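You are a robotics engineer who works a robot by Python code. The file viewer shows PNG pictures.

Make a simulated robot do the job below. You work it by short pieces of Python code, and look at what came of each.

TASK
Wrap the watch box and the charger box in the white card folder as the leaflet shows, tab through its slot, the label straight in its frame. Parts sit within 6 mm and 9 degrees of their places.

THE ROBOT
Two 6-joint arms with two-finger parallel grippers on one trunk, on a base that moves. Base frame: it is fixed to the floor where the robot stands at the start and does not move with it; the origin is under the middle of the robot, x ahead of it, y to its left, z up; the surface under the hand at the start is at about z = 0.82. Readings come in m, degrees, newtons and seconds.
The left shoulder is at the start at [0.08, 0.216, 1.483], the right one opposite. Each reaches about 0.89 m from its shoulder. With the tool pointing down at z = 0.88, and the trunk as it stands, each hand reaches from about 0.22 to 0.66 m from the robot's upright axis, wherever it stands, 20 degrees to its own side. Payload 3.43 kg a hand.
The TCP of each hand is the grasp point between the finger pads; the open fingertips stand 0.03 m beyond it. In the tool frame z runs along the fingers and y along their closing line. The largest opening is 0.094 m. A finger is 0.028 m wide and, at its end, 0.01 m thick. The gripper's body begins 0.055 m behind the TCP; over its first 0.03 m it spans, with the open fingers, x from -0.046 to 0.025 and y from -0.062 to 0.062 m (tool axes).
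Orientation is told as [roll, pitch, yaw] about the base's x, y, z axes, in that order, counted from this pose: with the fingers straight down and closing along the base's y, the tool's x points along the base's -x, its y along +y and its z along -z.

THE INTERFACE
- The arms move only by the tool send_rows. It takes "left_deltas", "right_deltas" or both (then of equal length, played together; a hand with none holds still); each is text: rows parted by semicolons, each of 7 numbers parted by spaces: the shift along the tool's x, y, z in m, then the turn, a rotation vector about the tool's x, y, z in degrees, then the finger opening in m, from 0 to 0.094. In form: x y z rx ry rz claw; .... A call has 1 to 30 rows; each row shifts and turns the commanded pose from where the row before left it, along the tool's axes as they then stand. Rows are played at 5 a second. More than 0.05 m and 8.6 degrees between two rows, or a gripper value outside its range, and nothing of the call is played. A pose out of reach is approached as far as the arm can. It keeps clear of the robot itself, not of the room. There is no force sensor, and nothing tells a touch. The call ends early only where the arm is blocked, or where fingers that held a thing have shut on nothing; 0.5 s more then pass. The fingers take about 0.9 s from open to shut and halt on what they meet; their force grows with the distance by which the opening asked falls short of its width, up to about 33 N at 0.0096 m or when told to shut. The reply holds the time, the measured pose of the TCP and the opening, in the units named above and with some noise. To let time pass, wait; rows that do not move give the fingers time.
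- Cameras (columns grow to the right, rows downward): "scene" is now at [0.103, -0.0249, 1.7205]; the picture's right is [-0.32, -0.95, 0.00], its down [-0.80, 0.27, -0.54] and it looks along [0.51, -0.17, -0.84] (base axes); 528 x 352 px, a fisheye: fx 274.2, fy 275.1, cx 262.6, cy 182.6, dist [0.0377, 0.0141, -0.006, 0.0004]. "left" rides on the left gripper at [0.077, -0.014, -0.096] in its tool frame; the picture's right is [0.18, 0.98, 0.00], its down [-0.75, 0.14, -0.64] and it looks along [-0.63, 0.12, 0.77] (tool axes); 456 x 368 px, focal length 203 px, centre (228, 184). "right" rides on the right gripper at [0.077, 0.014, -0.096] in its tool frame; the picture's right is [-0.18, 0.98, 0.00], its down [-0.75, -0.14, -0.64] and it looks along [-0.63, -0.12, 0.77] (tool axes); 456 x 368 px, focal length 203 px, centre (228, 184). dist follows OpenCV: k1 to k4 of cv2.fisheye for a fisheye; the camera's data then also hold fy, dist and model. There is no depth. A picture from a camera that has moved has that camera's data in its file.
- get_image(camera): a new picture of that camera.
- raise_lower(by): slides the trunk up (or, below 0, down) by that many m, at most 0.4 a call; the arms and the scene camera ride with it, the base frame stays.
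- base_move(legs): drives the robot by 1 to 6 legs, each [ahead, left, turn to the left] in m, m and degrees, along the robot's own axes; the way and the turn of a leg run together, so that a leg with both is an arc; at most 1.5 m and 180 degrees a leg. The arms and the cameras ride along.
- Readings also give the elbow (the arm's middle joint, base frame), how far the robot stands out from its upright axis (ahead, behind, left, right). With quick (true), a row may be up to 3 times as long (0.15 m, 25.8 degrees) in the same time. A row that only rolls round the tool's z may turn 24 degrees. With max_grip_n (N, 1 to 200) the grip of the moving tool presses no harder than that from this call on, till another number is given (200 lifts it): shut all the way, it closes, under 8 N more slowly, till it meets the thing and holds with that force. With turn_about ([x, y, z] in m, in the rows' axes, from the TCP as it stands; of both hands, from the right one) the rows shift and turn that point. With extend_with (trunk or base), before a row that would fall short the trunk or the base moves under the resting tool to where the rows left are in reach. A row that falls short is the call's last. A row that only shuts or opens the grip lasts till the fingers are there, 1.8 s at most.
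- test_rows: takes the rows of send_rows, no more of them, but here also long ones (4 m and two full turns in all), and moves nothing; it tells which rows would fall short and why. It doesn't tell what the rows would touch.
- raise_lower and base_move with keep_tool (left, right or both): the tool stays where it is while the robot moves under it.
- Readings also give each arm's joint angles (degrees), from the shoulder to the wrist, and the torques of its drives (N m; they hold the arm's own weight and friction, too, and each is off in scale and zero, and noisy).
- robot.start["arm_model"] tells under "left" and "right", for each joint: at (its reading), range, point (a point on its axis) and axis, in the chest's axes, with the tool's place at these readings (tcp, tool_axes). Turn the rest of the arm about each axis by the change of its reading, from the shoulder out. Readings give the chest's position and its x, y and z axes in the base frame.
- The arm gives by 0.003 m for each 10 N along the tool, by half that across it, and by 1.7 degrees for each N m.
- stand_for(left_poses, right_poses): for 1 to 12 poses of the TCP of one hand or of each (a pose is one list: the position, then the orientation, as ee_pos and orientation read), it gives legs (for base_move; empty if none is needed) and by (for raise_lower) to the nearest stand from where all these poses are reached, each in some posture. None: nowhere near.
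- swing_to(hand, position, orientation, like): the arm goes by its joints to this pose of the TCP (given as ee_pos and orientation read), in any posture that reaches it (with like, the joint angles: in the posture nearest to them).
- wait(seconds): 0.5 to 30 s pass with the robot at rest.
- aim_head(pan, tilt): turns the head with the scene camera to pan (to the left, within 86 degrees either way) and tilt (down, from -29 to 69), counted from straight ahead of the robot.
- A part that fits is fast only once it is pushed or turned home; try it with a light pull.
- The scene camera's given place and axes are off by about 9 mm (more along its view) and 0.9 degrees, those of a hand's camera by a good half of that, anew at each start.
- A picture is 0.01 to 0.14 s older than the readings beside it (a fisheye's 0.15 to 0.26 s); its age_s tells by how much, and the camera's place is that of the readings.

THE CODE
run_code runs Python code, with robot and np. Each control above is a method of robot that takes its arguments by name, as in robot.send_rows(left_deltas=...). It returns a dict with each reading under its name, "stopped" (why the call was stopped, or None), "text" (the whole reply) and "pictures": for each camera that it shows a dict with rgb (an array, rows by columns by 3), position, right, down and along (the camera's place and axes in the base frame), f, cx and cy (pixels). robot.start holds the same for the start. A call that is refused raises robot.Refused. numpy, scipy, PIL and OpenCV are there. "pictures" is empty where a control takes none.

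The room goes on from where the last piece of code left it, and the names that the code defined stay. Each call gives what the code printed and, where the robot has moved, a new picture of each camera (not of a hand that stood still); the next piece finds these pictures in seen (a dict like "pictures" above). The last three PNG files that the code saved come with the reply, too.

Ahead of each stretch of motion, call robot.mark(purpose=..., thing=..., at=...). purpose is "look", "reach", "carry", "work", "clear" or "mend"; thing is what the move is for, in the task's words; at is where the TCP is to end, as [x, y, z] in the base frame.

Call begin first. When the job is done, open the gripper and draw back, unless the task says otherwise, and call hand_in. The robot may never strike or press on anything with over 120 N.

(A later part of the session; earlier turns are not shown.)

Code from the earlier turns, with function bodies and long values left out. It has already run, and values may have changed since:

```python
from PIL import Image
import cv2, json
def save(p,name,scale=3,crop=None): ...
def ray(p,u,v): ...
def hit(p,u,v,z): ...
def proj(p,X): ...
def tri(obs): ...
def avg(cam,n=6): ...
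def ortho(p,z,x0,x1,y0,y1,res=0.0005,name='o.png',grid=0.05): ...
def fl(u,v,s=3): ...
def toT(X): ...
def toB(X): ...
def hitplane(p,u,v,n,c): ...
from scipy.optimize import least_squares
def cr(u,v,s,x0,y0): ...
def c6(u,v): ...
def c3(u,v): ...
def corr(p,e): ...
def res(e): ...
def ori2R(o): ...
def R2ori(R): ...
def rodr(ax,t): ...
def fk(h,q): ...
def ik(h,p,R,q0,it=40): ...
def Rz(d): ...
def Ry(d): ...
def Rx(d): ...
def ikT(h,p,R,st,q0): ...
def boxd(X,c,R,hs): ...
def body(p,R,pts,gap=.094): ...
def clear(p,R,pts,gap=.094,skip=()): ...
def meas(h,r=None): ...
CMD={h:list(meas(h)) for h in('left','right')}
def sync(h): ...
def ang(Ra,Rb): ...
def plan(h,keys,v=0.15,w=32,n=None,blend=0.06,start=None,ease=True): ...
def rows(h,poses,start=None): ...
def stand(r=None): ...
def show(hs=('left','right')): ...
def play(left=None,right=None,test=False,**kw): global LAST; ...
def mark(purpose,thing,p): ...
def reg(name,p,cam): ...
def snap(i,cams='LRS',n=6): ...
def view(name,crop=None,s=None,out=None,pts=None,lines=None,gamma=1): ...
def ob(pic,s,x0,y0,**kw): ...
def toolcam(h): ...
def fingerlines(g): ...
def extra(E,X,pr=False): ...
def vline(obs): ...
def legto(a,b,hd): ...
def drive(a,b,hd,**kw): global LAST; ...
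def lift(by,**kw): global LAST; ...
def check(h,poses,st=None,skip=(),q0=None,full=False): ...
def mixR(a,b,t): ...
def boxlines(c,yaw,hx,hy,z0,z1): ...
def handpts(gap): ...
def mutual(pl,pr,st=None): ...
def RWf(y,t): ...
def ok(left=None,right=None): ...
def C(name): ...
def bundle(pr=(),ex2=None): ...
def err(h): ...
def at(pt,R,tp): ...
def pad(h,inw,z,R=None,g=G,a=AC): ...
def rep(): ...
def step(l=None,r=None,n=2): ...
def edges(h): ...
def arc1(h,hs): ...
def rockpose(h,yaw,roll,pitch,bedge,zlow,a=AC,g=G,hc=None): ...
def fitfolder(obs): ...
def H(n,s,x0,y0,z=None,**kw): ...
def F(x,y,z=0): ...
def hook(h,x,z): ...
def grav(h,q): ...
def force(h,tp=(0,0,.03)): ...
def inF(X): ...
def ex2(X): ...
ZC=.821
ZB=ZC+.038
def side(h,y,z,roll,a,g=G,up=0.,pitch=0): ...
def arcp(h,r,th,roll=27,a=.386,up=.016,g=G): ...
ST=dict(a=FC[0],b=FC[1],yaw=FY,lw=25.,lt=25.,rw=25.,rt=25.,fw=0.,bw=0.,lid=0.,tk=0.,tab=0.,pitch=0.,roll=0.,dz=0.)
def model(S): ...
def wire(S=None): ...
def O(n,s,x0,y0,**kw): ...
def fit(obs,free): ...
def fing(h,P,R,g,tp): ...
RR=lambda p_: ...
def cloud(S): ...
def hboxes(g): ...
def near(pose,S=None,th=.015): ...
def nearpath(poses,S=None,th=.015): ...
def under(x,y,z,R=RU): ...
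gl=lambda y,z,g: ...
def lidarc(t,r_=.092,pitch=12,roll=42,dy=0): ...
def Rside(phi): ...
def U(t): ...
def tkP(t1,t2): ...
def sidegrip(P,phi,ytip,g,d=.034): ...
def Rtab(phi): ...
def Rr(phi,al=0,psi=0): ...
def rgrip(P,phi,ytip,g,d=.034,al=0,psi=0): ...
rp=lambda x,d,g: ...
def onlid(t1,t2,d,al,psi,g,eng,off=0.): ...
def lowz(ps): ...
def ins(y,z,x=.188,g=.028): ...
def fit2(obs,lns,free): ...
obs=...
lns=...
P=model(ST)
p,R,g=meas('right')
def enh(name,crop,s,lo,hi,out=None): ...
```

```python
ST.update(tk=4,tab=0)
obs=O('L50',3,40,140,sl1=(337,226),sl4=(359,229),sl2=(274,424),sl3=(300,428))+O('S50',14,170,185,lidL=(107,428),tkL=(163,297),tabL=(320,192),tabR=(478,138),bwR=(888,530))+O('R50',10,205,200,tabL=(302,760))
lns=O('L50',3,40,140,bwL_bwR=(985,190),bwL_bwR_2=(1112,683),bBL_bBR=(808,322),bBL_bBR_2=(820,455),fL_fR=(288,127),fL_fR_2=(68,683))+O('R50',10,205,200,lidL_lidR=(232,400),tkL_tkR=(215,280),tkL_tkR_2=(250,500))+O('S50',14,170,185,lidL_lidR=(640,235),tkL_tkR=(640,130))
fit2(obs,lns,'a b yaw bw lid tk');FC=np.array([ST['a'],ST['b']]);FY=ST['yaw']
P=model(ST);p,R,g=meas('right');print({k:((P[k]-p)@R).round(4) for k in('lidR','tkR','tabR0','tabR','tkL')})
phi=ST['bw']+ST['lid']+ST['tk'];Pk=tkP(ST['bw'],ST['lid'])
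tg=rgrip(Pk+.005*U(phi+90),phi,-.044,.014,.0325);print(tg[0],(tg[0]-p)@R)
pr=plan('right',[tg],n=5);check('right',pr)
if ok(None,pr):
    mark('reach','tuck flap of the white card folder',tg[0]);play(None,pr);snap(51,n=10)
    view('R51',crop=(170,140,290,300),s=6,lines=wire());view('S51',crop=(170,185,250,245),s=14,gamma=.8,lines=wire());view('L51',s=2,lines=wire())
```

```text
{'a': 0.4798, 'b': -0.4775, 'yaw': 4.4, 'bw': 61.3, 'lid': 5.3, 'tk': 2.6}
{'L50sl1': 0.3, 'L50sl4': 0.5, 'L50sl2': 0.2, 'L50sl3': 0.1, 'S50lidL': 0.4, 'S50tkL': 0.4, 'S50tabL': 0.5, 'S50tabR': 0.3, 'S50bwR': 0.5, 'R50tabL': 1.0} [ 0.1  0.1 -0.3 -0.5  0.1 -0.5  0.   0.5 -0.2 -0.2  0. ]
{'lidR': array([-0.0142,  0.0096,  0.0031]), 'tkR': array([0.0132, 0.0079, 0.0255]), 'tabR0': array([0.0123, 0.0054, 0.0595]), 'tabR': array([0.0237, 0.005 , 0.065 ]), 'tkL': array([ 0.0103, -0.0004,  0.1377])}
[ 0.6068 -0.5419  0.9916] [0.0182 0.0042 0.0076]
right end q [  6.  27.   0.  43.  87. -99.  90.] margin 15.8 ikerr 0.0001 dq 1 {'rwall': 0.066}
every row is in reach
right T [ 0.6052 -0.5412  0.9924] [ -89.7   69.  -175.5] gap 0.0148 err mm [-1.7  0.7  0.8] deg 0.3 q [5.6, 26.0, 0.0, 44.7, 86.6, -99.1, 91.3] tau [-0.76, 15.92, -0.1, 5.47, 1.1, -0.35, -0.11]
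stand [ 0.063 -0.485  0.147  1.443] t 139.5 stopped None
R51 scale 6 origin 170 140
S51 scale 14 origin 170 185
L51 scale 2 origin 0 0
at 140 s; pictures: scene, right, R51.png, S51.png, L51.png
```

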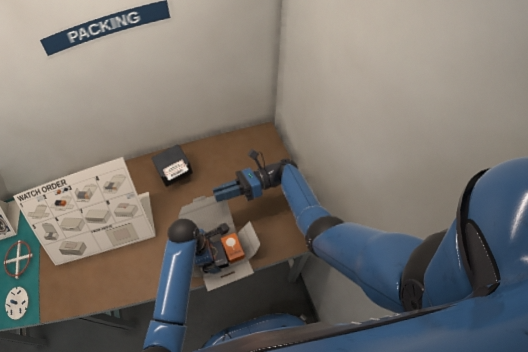

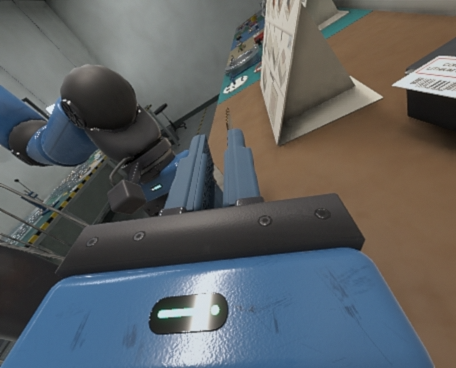

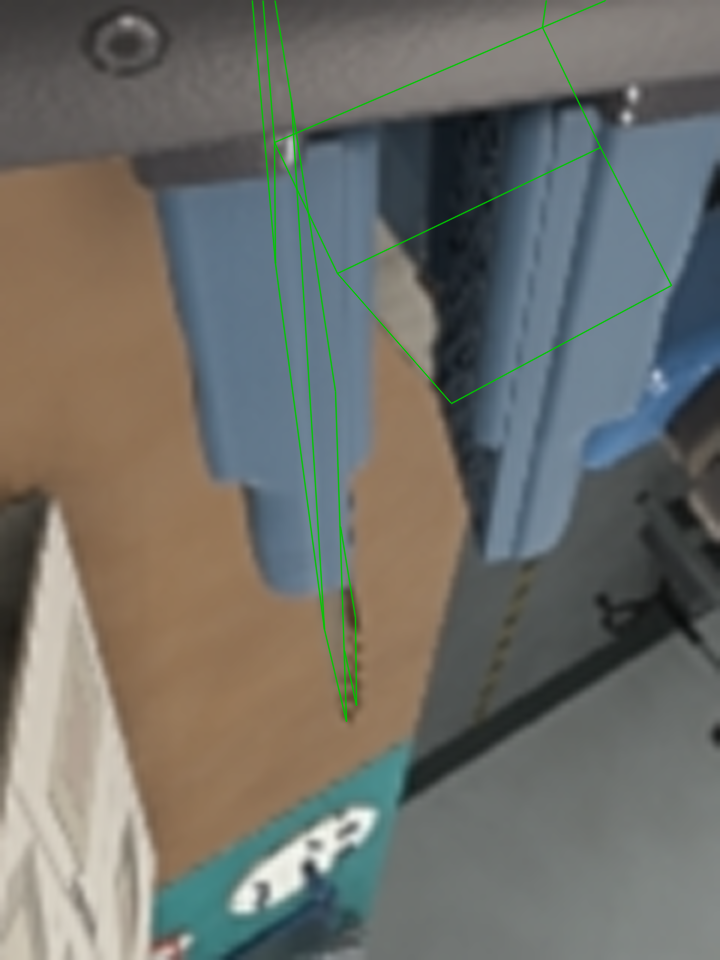

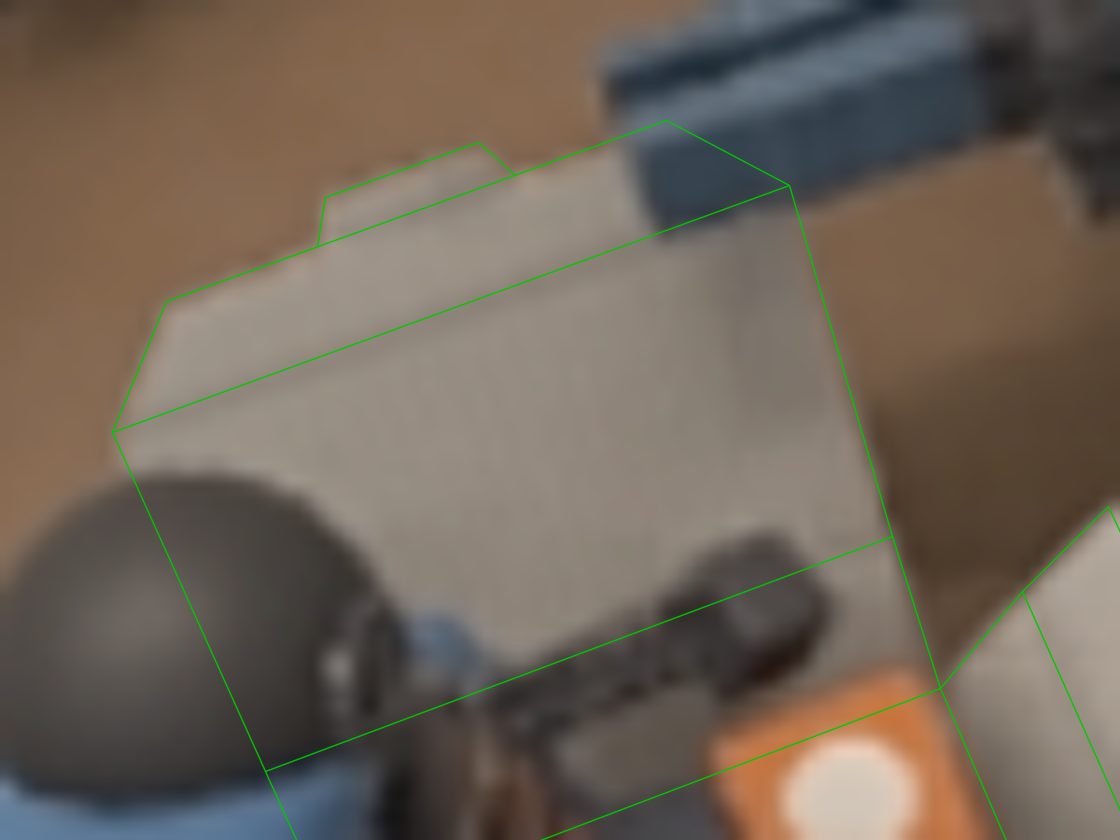

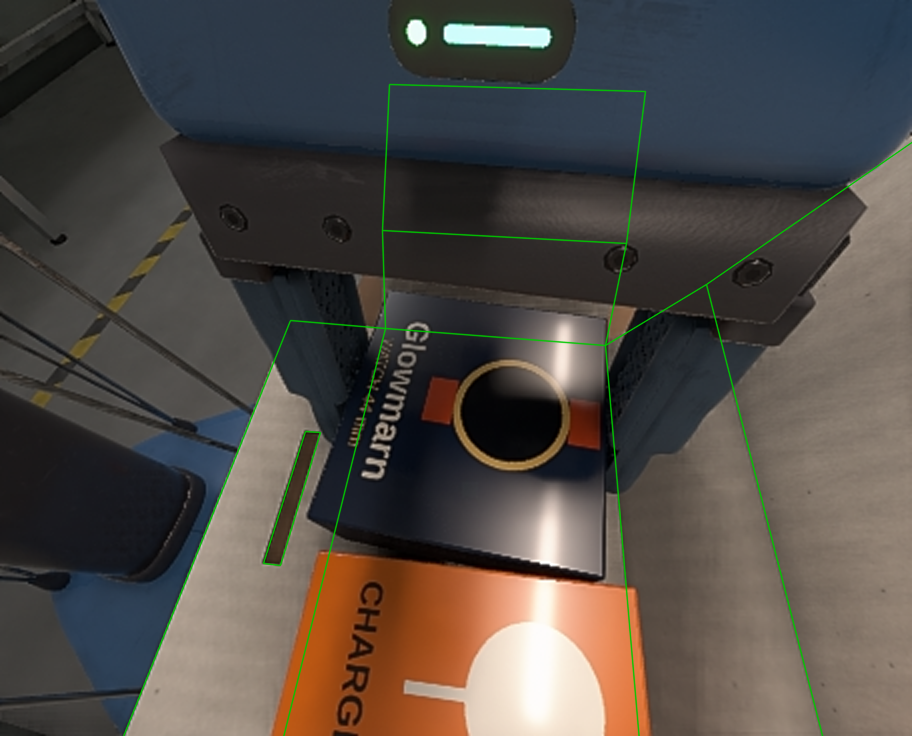

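```python
p,R,g=CMD['right']
FC=np.array([.4749,-.4798]);FY=-.1;ST.update(a=.4749,b=-.4798,yaw=-.1)
rg=lambda t1,t2,ph:rgrip(tkP(t1,t2),ph,-.044,0.,.0325)
pr=plan('right',[rg(55,19,105),rg(52,23,125),rg(50,25,145),rg(50,25,165),rg(50,25,182),rg(50,25,198),rg(50,25,213)],w=34,blend=.03,start=(p,R,0.))
check('right',pr);mutual([tuple(CMD['left'])],pr)
for t in(90,115,138): print(near(CMD['left'],{**ST,'bw':50,'lid':25,'tk':t},.02))
print(near(pr[-1],{**ST,'bw':50,'lid':25,'tk':138},.03))
if ok(None,pr):
    mark('work','tuck flap of the white card folder',pr[-1][0]);play(right=[(p,R,0.)],max_grip_n=200);play(None,pr);rep();ST.update(bw=50,lid=25,tk=138);snap(52)
    view('R52',s=2,lines=wire());view('S52',crop=(160,170,300,300),s=7,gamma=.8,lines=wire());view('L52',s=2,lines=wire())
```

```text
right end q [  8.  17.   0.  48.  87. -97. -58.] margin 15.9 ikerr 0.0001 dq 8 {'table': 0.045, 'rwall': 0.061}
between arms 0.033 at 16 of 23
{'tip+/fw': 9, 'tip-/bw': 8, 'fin-/bw': 15, 'body/tab': 14, 'tip+/boxes': -5, 'fin+/boxes': -5, 'tip-/boxes': -5, 'fin-/boxes': -5}
{'tip+/fw': 9, 'tip-/bw': 8, 'fin-/bw': 15, 'body/tab': 12, 'tip+/boxes': -5, 'fin+/boxes': -5, 'tip-/boxes': -5, 'fin-/boxes': -5}
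{'tip+/fw': 9, 'tip-/bw': 8, 'fin-/bw': 15, 'body/tab': 17, 'tip+/boxes': -5, 'fin+/boxes': -5, 'tip-/boxes': -5, 'fin-/boxes': -5}
{'plate/rt': 28, 'tip+/lid': 12, 'fin+/lid': 12, 'tip-/lid': 5, 'fin-/lid': -1, 'tip+/tk': 0, 'fin+/tk': 2, 'tip-/tk': 0, 'fin-/tk': 2, 'tip+/tab': 22, 'tip-/tab': 22}
every row is in reach
right T [ 0.6054 -0.5422  0.9928] [ -89.8   69.1 -175.6] gap 0.0007 err mm [-1.4 -0.3  1.2] deg 0.2 q [5.6, 26.0, 0.0, 44.7, 86.7, -99.2, 91.3] tau [-0.33, 15.95, 0.11, 5.05, 1.08, -0.43, -0.08]
stand [ 0.063 -0.485  0.147  1.443] t 140.3 stopped None
right T [ 0.5556 -0.5541  0.9418] [ 90.3 -32.9  -0. ] gap 0.0007 err mm [ 0.2 -0.1  0.2] deg 0.4 q [8.1, 17.2, 0.0, 48.2, 86.9, -97.3, -57.7] tau [0.09, 11.39, -0.14, 4.83, 0.5, -0.18, -0.1]
stand [ 0.062 -0.485  0.142  1.443] t 145.3 stopped None
left pad [ 0.4326 -0.4535  0.8348] push [-1.5  0.4 -3.3]
right pad [ 0.5557 -0.5241  0.9416] push [-0.7 -1.  -2.7]
R52 scale 2 origin 0 0
S52 scale 7 origin 160 170
L52 scale 2 origin 0 0
at 145 s; pictures: scene, right, R52.png, S52.png, L52.png
```

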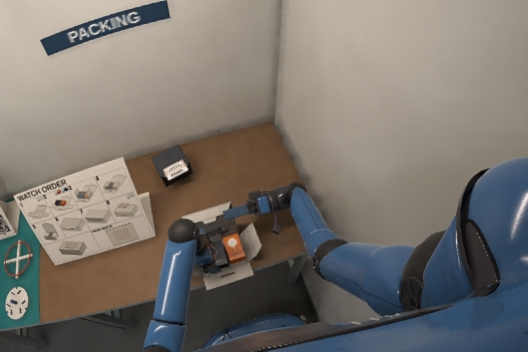

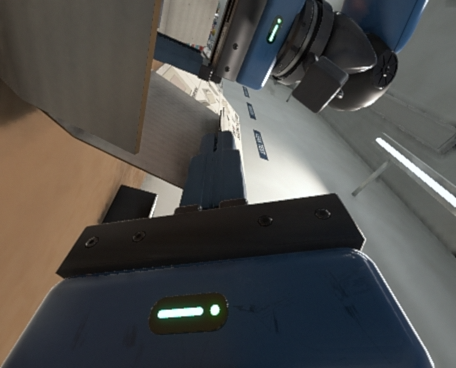

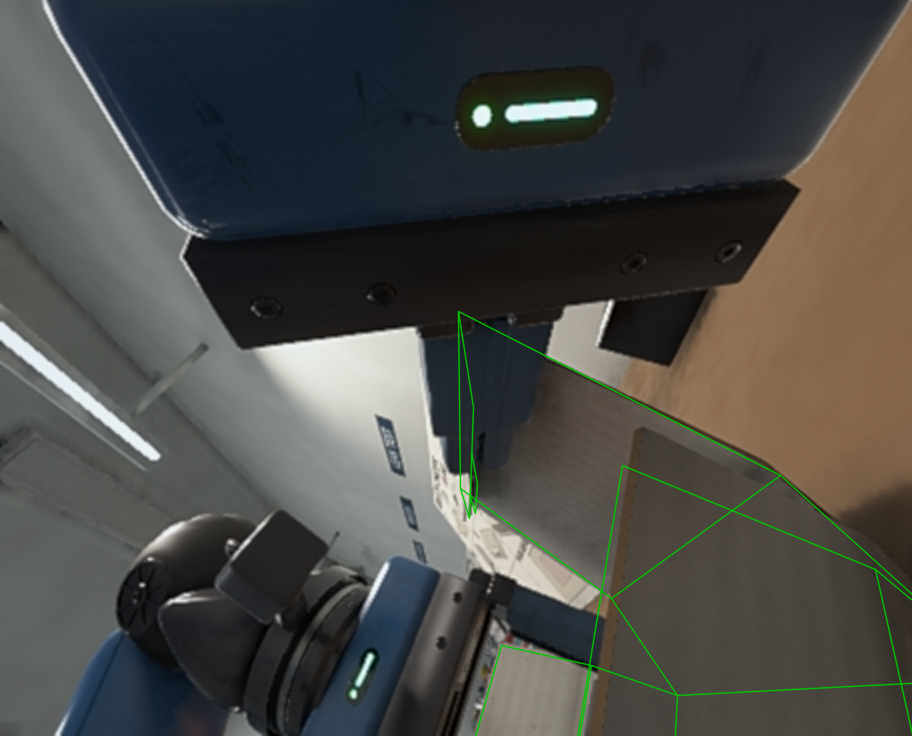

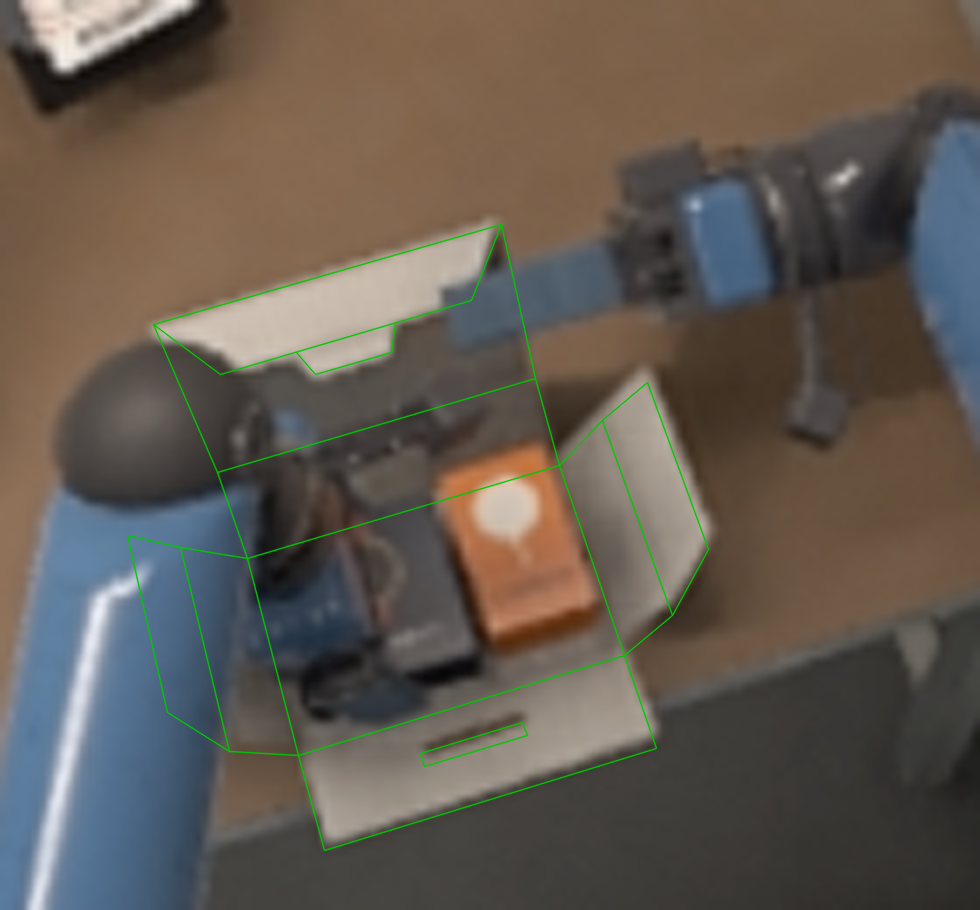

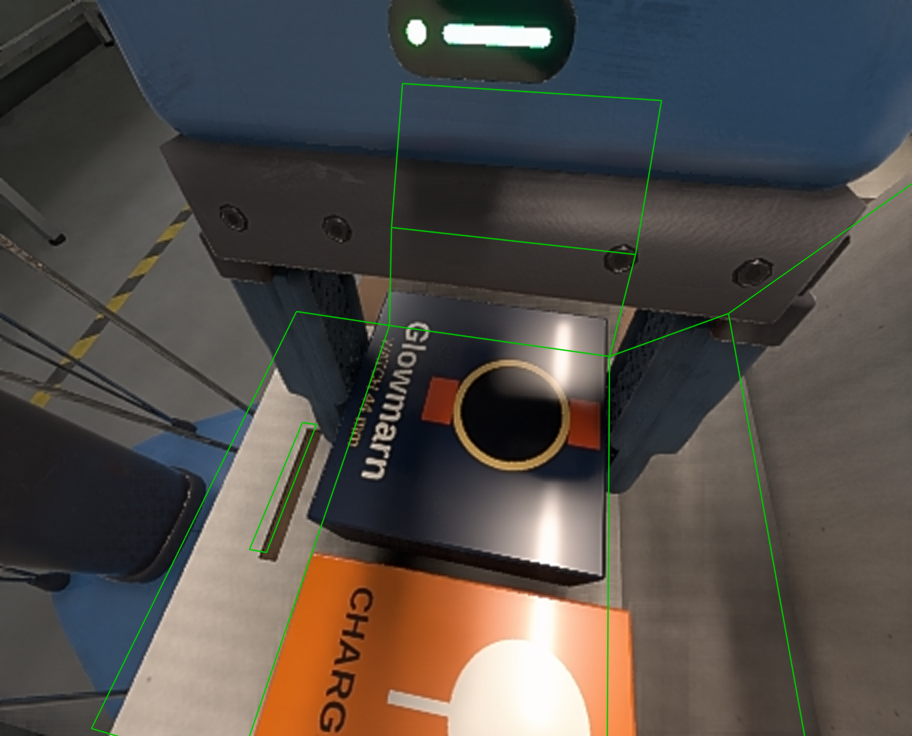

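```python
FC=np.array([.4795,-.4798])
pr=plan('right',[rg(40,40,188),rg(31,52,160)],w=34,blend=.05)
check('right',pr);mutual([tuple(CMD['left'])],pr)
if ok(None,pr):
    mark('work','tuck flap of the white card folder',pr[-1][0]);play(None,pr);rep();ST.update(a=.4795,bw=31,lid=52,tk=77);snap(53)
    view('R53',s=2,lines=wire());view('S53',crop=(160,170,300,300),s=7,gamma=.8,lines=wire());view('L53',crop=(40,140,456,368),s=3,gamma=.7)
```

```text
right end q [  8.  14.   0.  56.  87. -98.   1.] margin 17.4 ikerr 0.0 dq 7 {'table': 0.049, 'rwall': 0.061}
between arms 0.035 at 9 of 10
every row is in reach
right T [ 0.5521 -0.5532  0.9631] [90.  19.9  0. ] gap 0.0008 err mm [-0.3  0.8  1.8] deg 0.1 q [8.2, 14.0, 0.0, 57.3, 87.4, -97.6, 1.0] tau [0.62, 11.34, -0.08, 4.64, 0.54, -0.32, 0.04]
stand [ 0.062 -0.485  0.153  1.443] t 147.6 stopped None
left pad [ 0.4326 -0.4536  0.8348] push [-1.1  0.9 -4.3]
right pad [ 0.552  -0.5232  0.9627] push [-1.4 -2.7 -2.6]
R53 scale 2 origin 0 0
S53 scale 7 origin 160 170
L53 scale 3 origin 40 140
at 148 s; pictures: scene, right, R53.png, S53.png, L53.png
```

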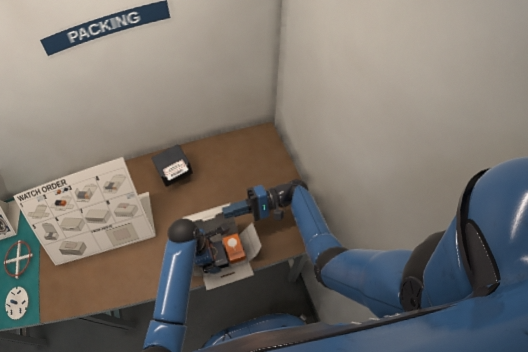

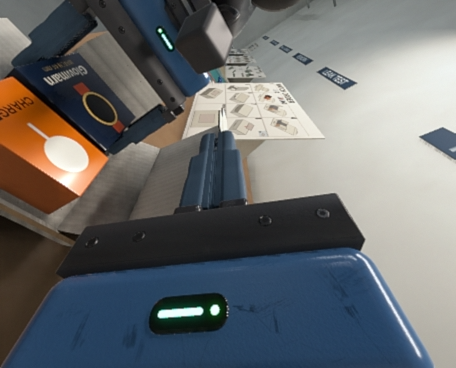

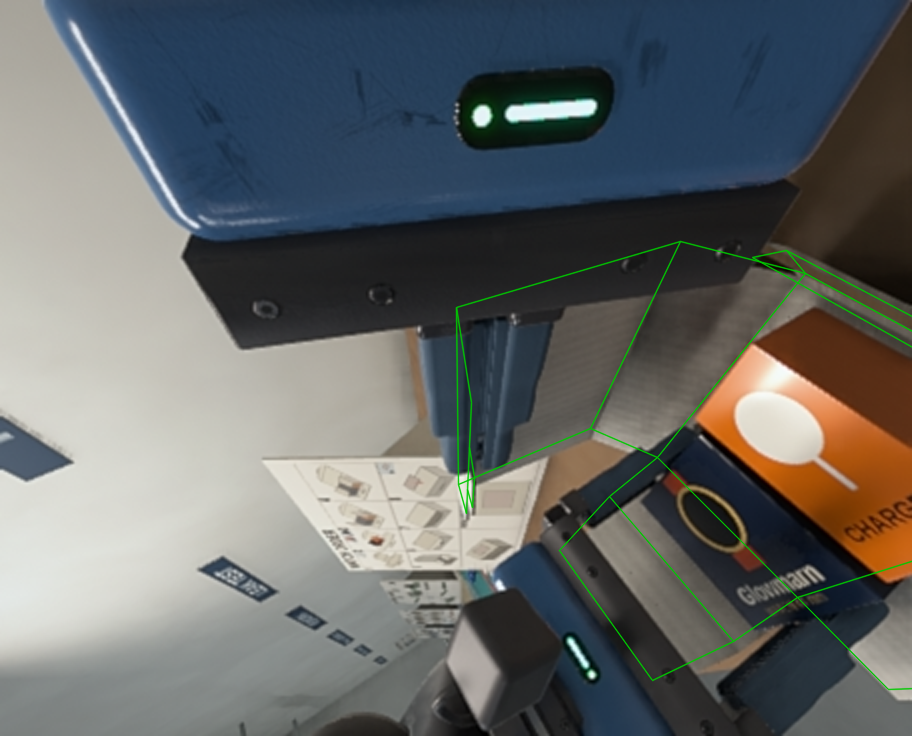

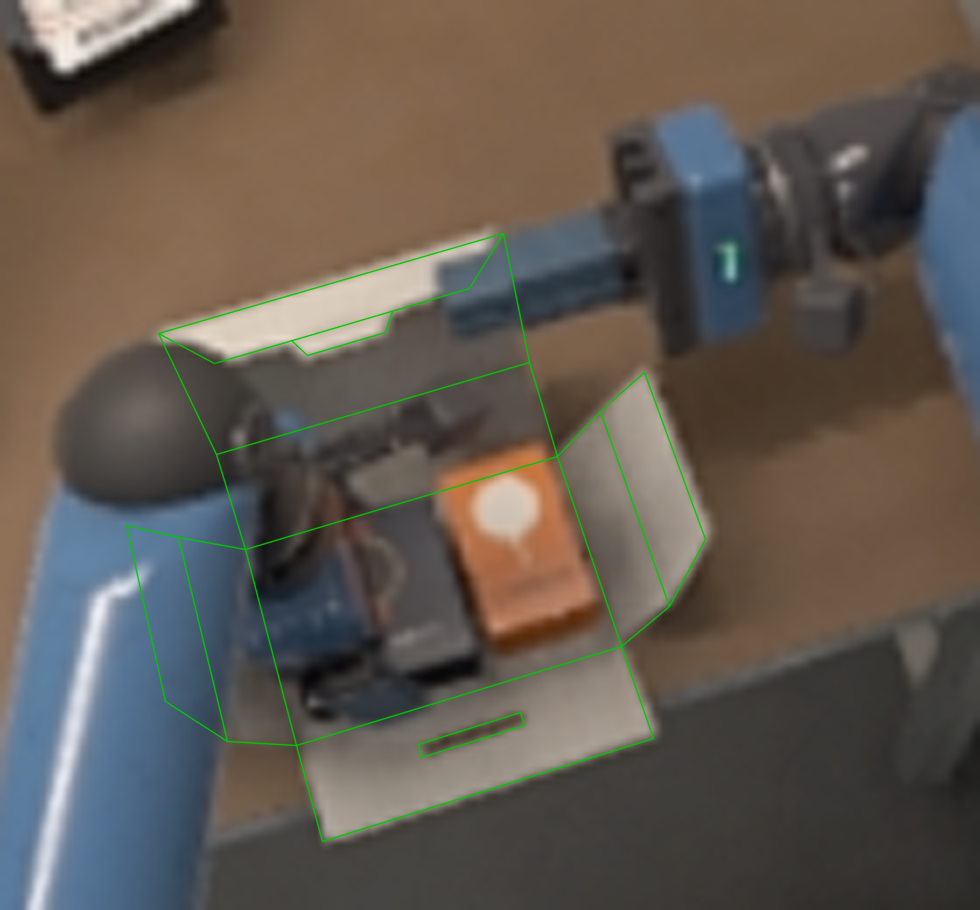

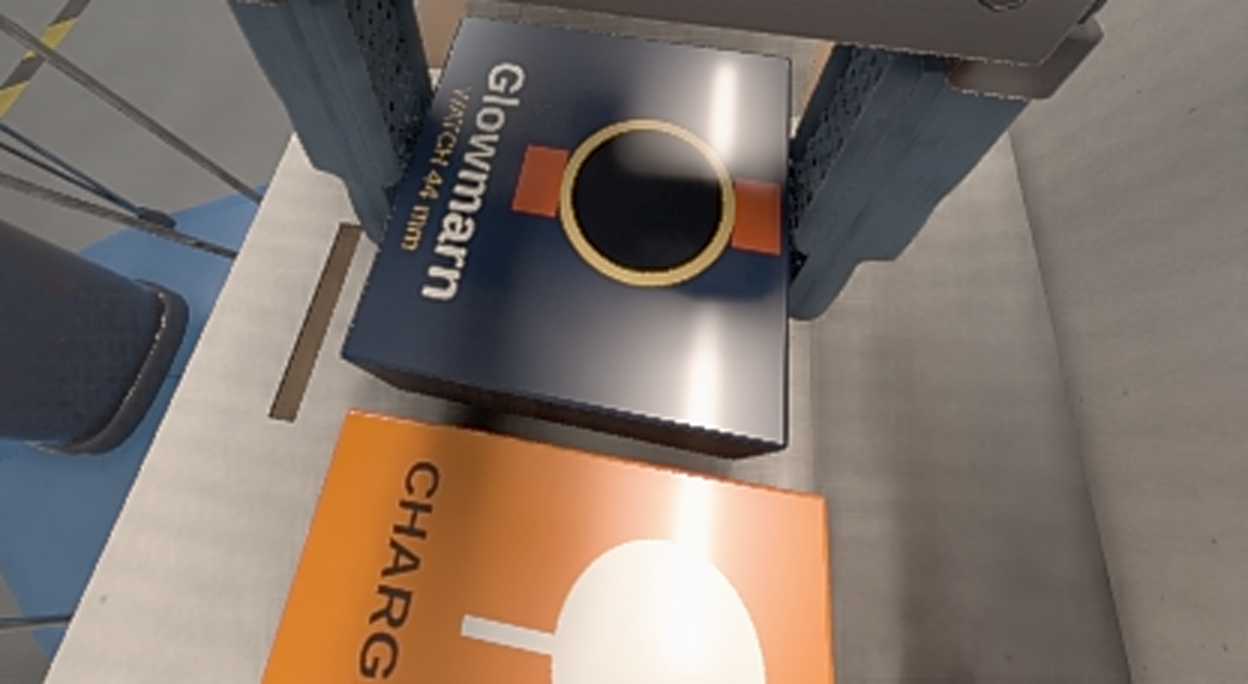

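```python
obs=O('L53',3,40,140,sl1=(341,223),sl4=(363,226),sl2=(269,417),sl3=(294,422))+O('S53',7,160,170,lidL=(156,333),lidR=(499,227),fL=(324,844),fR=(659,733))+O('R53',2,0,0,bwL=(592,433))
lns=O('L53',3,40,140,bwL_bwR=(1012,135),bwL_bwR_2=(1130,683),bBL_bBR=(810,325),bBL_bBR_2=(813,490),fL_fR=(293,135),fL_fR_2=(46,683))
fit2(obs,lns,'a b yaw bw lid');FC=np.array([ST['a'],ST['b']]);FY=ST['yaw'];ST['tk']=160-ST['bw']-ST['lid']
W={k:inF(X) for k,X in H('L53',3,40,140,z=ZB,wFL=(465,14),wBL=(792,58),wBR=(787,447),wFR=(341,355),cFL=(351,410),cBL=(827,497))}
print({k:v.round(4) for k,v in W.items()});wc=np.mean([W[k] for k in W if k[0]=='w'],0);print(wc)
wy=np.degrees(np.arctan2(*(W['wBL']+W['wBR']-W['wFL']-W['wFR'])[1::-1]));print(wy)
P=model(ST);p,R,g=meas('right');print({k:((P[k]-p)@R).round(4) for k in('lidR','tkR','tabR0','tabL0','tkL')})
TC=(P['tabR0']+P['tabL0'])/2;PH=160
def tabp(u,n,ytip,g): return (TC+Rz(FY)@((u+.014)*U(PH)+n*U(PH+90)+np.array([0,ytip+.03,0])),Rside(PH),g)
p,R,g=CMD['left']
pre=tabp(.003,-.033,.035,.012)
pl=plan('left',[(p+[0,.008,.045],R,.094),(F(-.005,.05,.135),mixR(R,pre[1],.25),.07),(F(.01,.07,.17),mixR(R,pre[1],.7),.03),pre],v=.1,w=36,start=(p+[.005,0,.002],R,.094))
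check('left',pl);mutual(pl,[tuple(CMD['right'])]);nearpath(pl[3:],None,.03);ok(pl);print(len(pl))
```

```text
{'a': 0.479, 'b': -0.4804, 'yaw': 1.2, 'bw': 32.1, 'lid': 49.4}
{'L53sl1': 0.4, 'L53sl4': 0.4, 'L53sl2': 0.3, 'L53sl3': 0.2, 'S53lidL': 0.3, 'S53lidR': 0.3, 'S53fL': 0.8, 'S53fR': 0.1, 'R53bwL': 0.4} [-0.   1.3 -0.6 -0.  -0.3 -0.7]
{'wFL': array([-0.0425,  0.0692,  0.038 ]), 'wBL': array([0.0363, 0.067 , 0.038 ]), 'wBR': array([ 0.0341, -0.0146,  0.038 ]), 'wFR': array([-0.0446, -0.0129,  0.038 ]), 'cFL': array([-0.0397, -0.0213,  0.038 ]), 'cBL': array([ 0.0403, -0.0207,  0.038 ])}
[-0.0042  0.0272  0.038 ]
-1.3935975582854057
{'lidR': array([-0.0365, -0.0001, -0.0031]), 'tkR': array([-0.0081, -0.0002,  0.0181]), 'tabR0': array([-0.0074, -0.0004,  0.0522]), 'tabL0': array([-0.0066, -0.0008,  0.0965]), 'tkL': array([-0.0059, -0.001 ,  0.1306])}
left end q [  8.  11.   0.  68.  89. -97.   9.] margin 17.9 ikerr 0.0001 dq 8 {'table': 0.018, 'gusset': 0.059}
between arms 0.035 at 0 of 18
near 15 {'fin-/tk': (23, 0), 'car-/tk': (28, 0), 'fin-/tab': (22, 0), 'car-/tab': (27, 0), 'tip+/boxes': (25, 0), 'tip+/tk': (15, 13), 'fin+/tk': (9, 13), 'tip+/tab': (20, 13)}
every row is in reach
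18
at 148 s; pictures: scene
```

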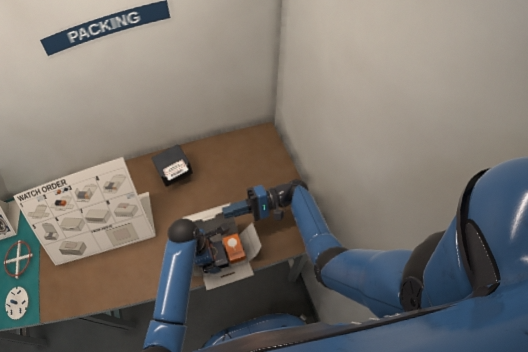

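```python
p,R,g=CMD['left'];R2=Rz(1.4)@R;d=Rz(FY)@[.0042,.0011,0]
mark('carry','watch box',p+d+[0,0,.003])
play(plan('left',[(p+[0,0,.004],R,None),(p+d+[0,0,.004],R2,None),(p+d+[0,0,.002],R2,None)],n=5))
snap(54,'LR');view('L54',crop=(40,140,456,368),s=3,gamma=.7,lines=wire()+boxlines(F(0,.0283),FY,.04,.041,ZC,ZB)[:1]+boxlines(F(0,-.046),FY,.04,.025,ZC,ZB)[:1]);rep()
```

```text
left T [ 0.4769 -0.4467  0.8652] [ 0.1 10.1 91.4] gap 0.0832 err mm [-2.4 -0.6  3.4] deg 0.3 q [-23.0, 1.2, 0.0, 92.8, 9.2, -89.9, 114.6] tau [1.47, 10.24, 0.92, 6.37, 0.17, 0.35, -0.06]
stand [ 0.062 -0.485  0.147  1.443] t 148.6 stopped None
L54 scale 3 origin 40 140
left pad [ 0.4354 -0.453   0.8357] push [ 1.2  0.2 -1.1]
right pad [ 0.5522 -0.5238  0.9627] push [-1.3 -0.2 -2.4]
at 149 s; pictures: scene, left, L54.png
```

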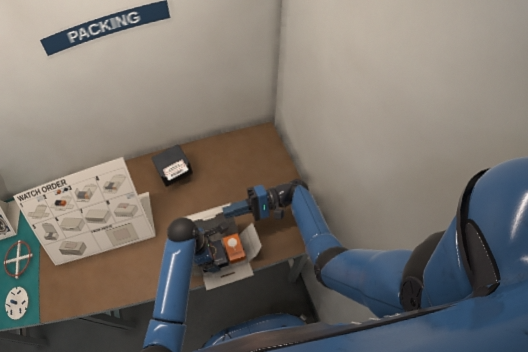

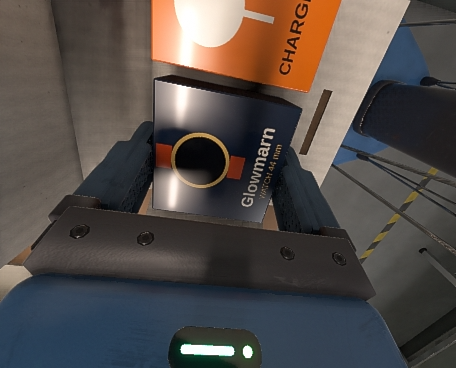

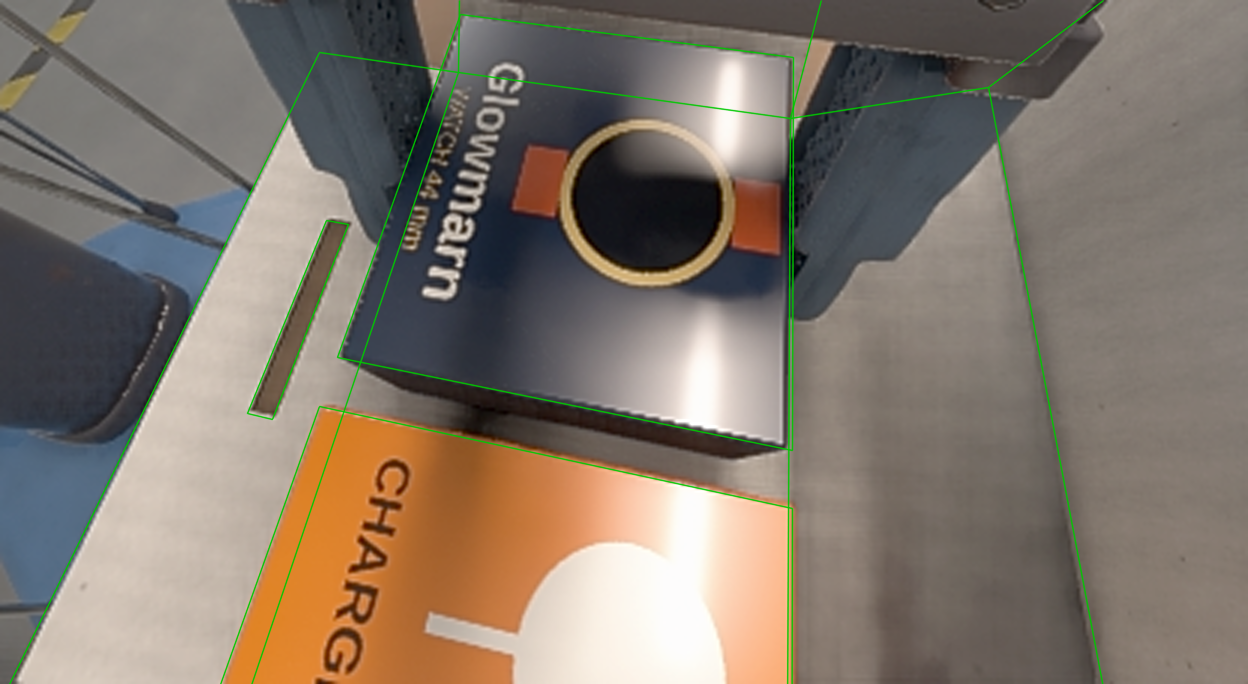

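```python
p,R,g=CMD['left']
pre=tabp(.003,-.032,.003,.013)
pl=plan('left',[(p+[0,.008,.045],R,.094),(F(-.008,.052,.135),mixR(R,pre[1],.25),.07),(F(.0,.068,.18),mixR(R,pre[1],.7),.013),(pre[0]+[-.012,.012,.006],pre[1],.013),pre],v=.1,w=36,start=(p+[0,0,-.001],R,.094))
check('left',pl);mutual(pl,[tuple(CMD['right'])]);nearpath(pl[3:],None,.03)
if ok(pl):
    mark('reach','tab of the white card folder',pre[0]);play([(p+[0,0,-.001],R,0.07),(p+[0,0,-.001],R,.094)]+pl,max_grip_n=200);snap(55)
    view('R55',s=2,lines=wire());view('S55',crop=(160,170,300,300),s=7,gamma=.8,lines=wire());view('L55',s=2,lines=wire())
```

```text
left end q [  4.  11.   0.  68.  89. -93.   9.] margin 19.4 ikerr 0.0 dq 8 {'table': 0.017, 'gusset': 0.069}
between arms 0.033 at 0 of 19
near 16 {'fin-/tk': (21, 0), 'car-/tk': (25, 0), 'fin-/tab': (22, 0), 'car-/tab': (26, 0), 'tip+/boxes': (25, 0), 'tip+/tab': (15, 15), 'tip+/tk': (16, 15), 'fin+/tk': (8, 15), 'fin+/tab': (8, 15), 'plate/lid': (21, 15), 'blk/lid': (22, 15), 'car+/tk': (21, 15), 'plate/tk': (20, 15), 'blk/tk': (22, 15), 'car+/lid': (27, 15)}
every row is in reach
left T [ 0.5519 -0.4454  0.997 ] [-90.1  19.8   0.8] gap 0.0129 err mm [-0.9  0.5  1. ] deg 0.4 q [3.9, 10.3, 0.0, 68.8, 89.5, -93.1, 8.9] tau [0.87, 12.67, 0.44, 6.19, 1.29, -0.15, 0.01]
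stand [ 0.063 -0.485  0.142  1.443] t 153.5 stopped None
R55 scale 2 origin 0 0
S55 scale 7 origin 160 170
L55 scale 2 origin 0 0
at 153 s; pictures: scene, left, R55.png, S55.png, L55.png
```

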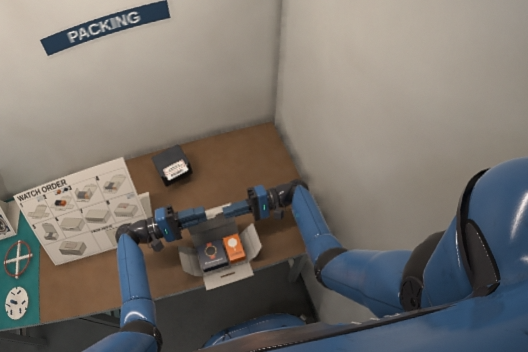

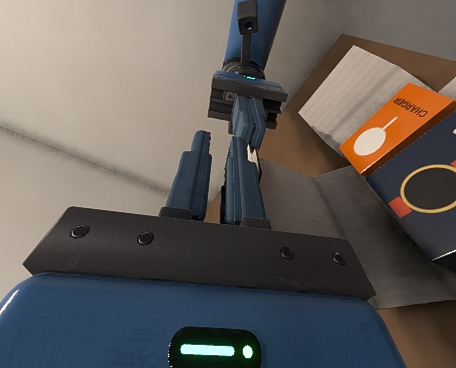

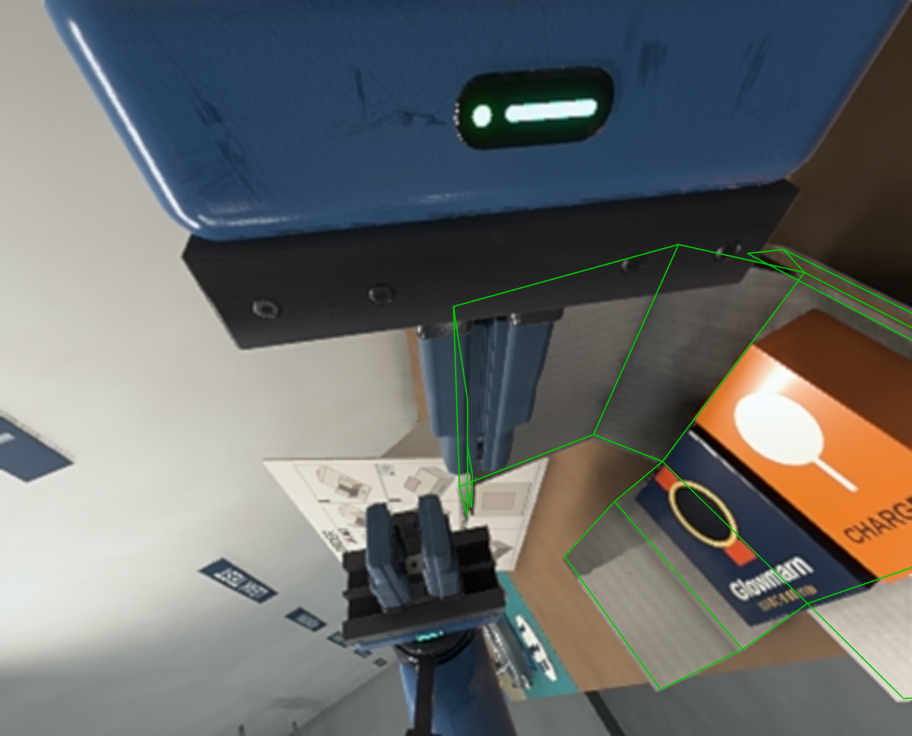

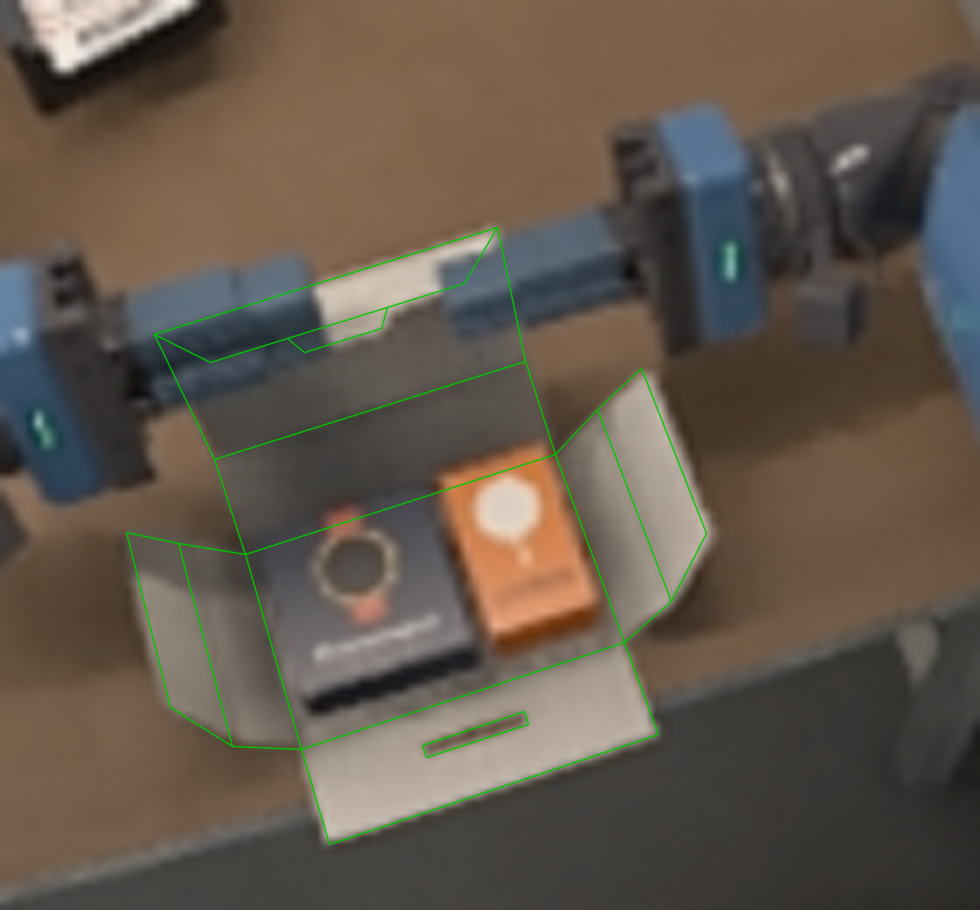

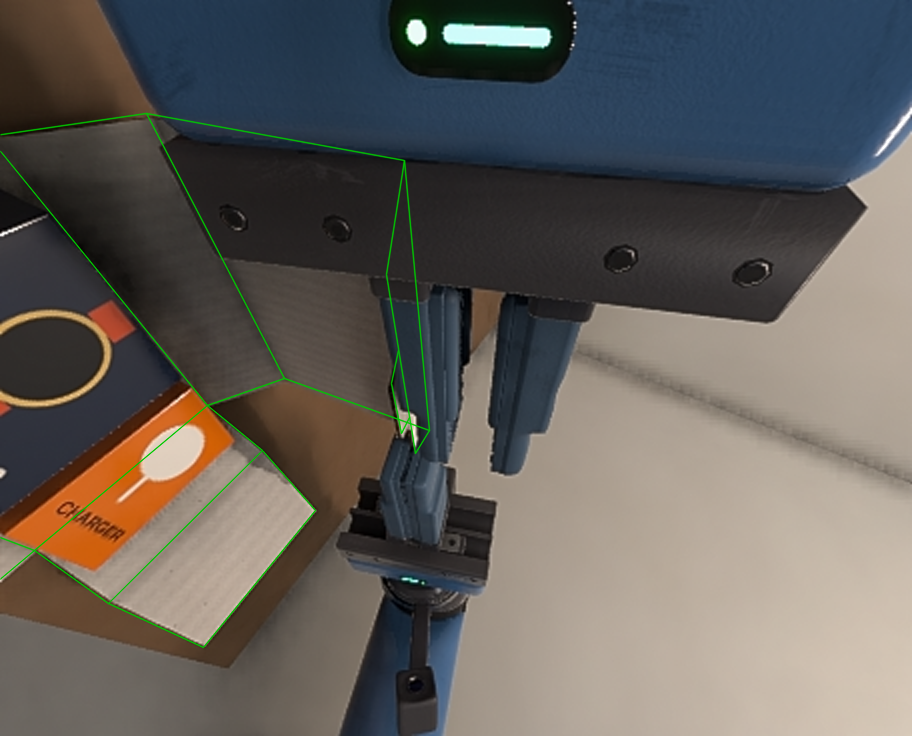

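```python
def flines(h):
    p,R,g=meas(h);L=[]
    for s in(1,-1):
        L.append([p+R@np.array(v) for v in([-.014,s*g/2,.01],[-.014,s*g/2,.03],[.014,s*g/2,.03],[.014,s*g/2,.01])]);L.append([p+R@np.array(v) for v in([-.014,s*g/2,.03],[-.014,s*(g/2+.009),.03],[.014,s*(g/2+.009),.03],[.014,s*g/2,.03])])
    return L
view('R55',crop=(165,205,275,315),s=9,lines=wire()+flines('left')+flines('right'),gamma=.7);view('L55',crop=(165,170,275,280),s=9,lines=wire()+flines('left')+flines('right'),gamma=.7)
view('R55',crop=(165,205,275,315),s=9,gamma=.6,out='R55n.png')
P=model(ST);p,R,g=meas('left');print({k:((P[k]-p)@R).round(4) for k in('tabR0','tabL0','tkL','tabR')})
```

```text
R55 scale 9 origin 165 205
L55 scale 9 origin 165 170
R55 scale 9 origin 165 205
{'tabR0': array([-0.0184,  0.0327,  0.0557]), 'tabL0': array([-0.0181,  0.0327,  0.0113]), 'tkL': array([-0.0179,  0.0327, -0.0228]), 'tabR': array([-0.0068,  0.0326,  0.0505])}
at 153 s; pictures: R55.png, L55.png, R55n.png
```

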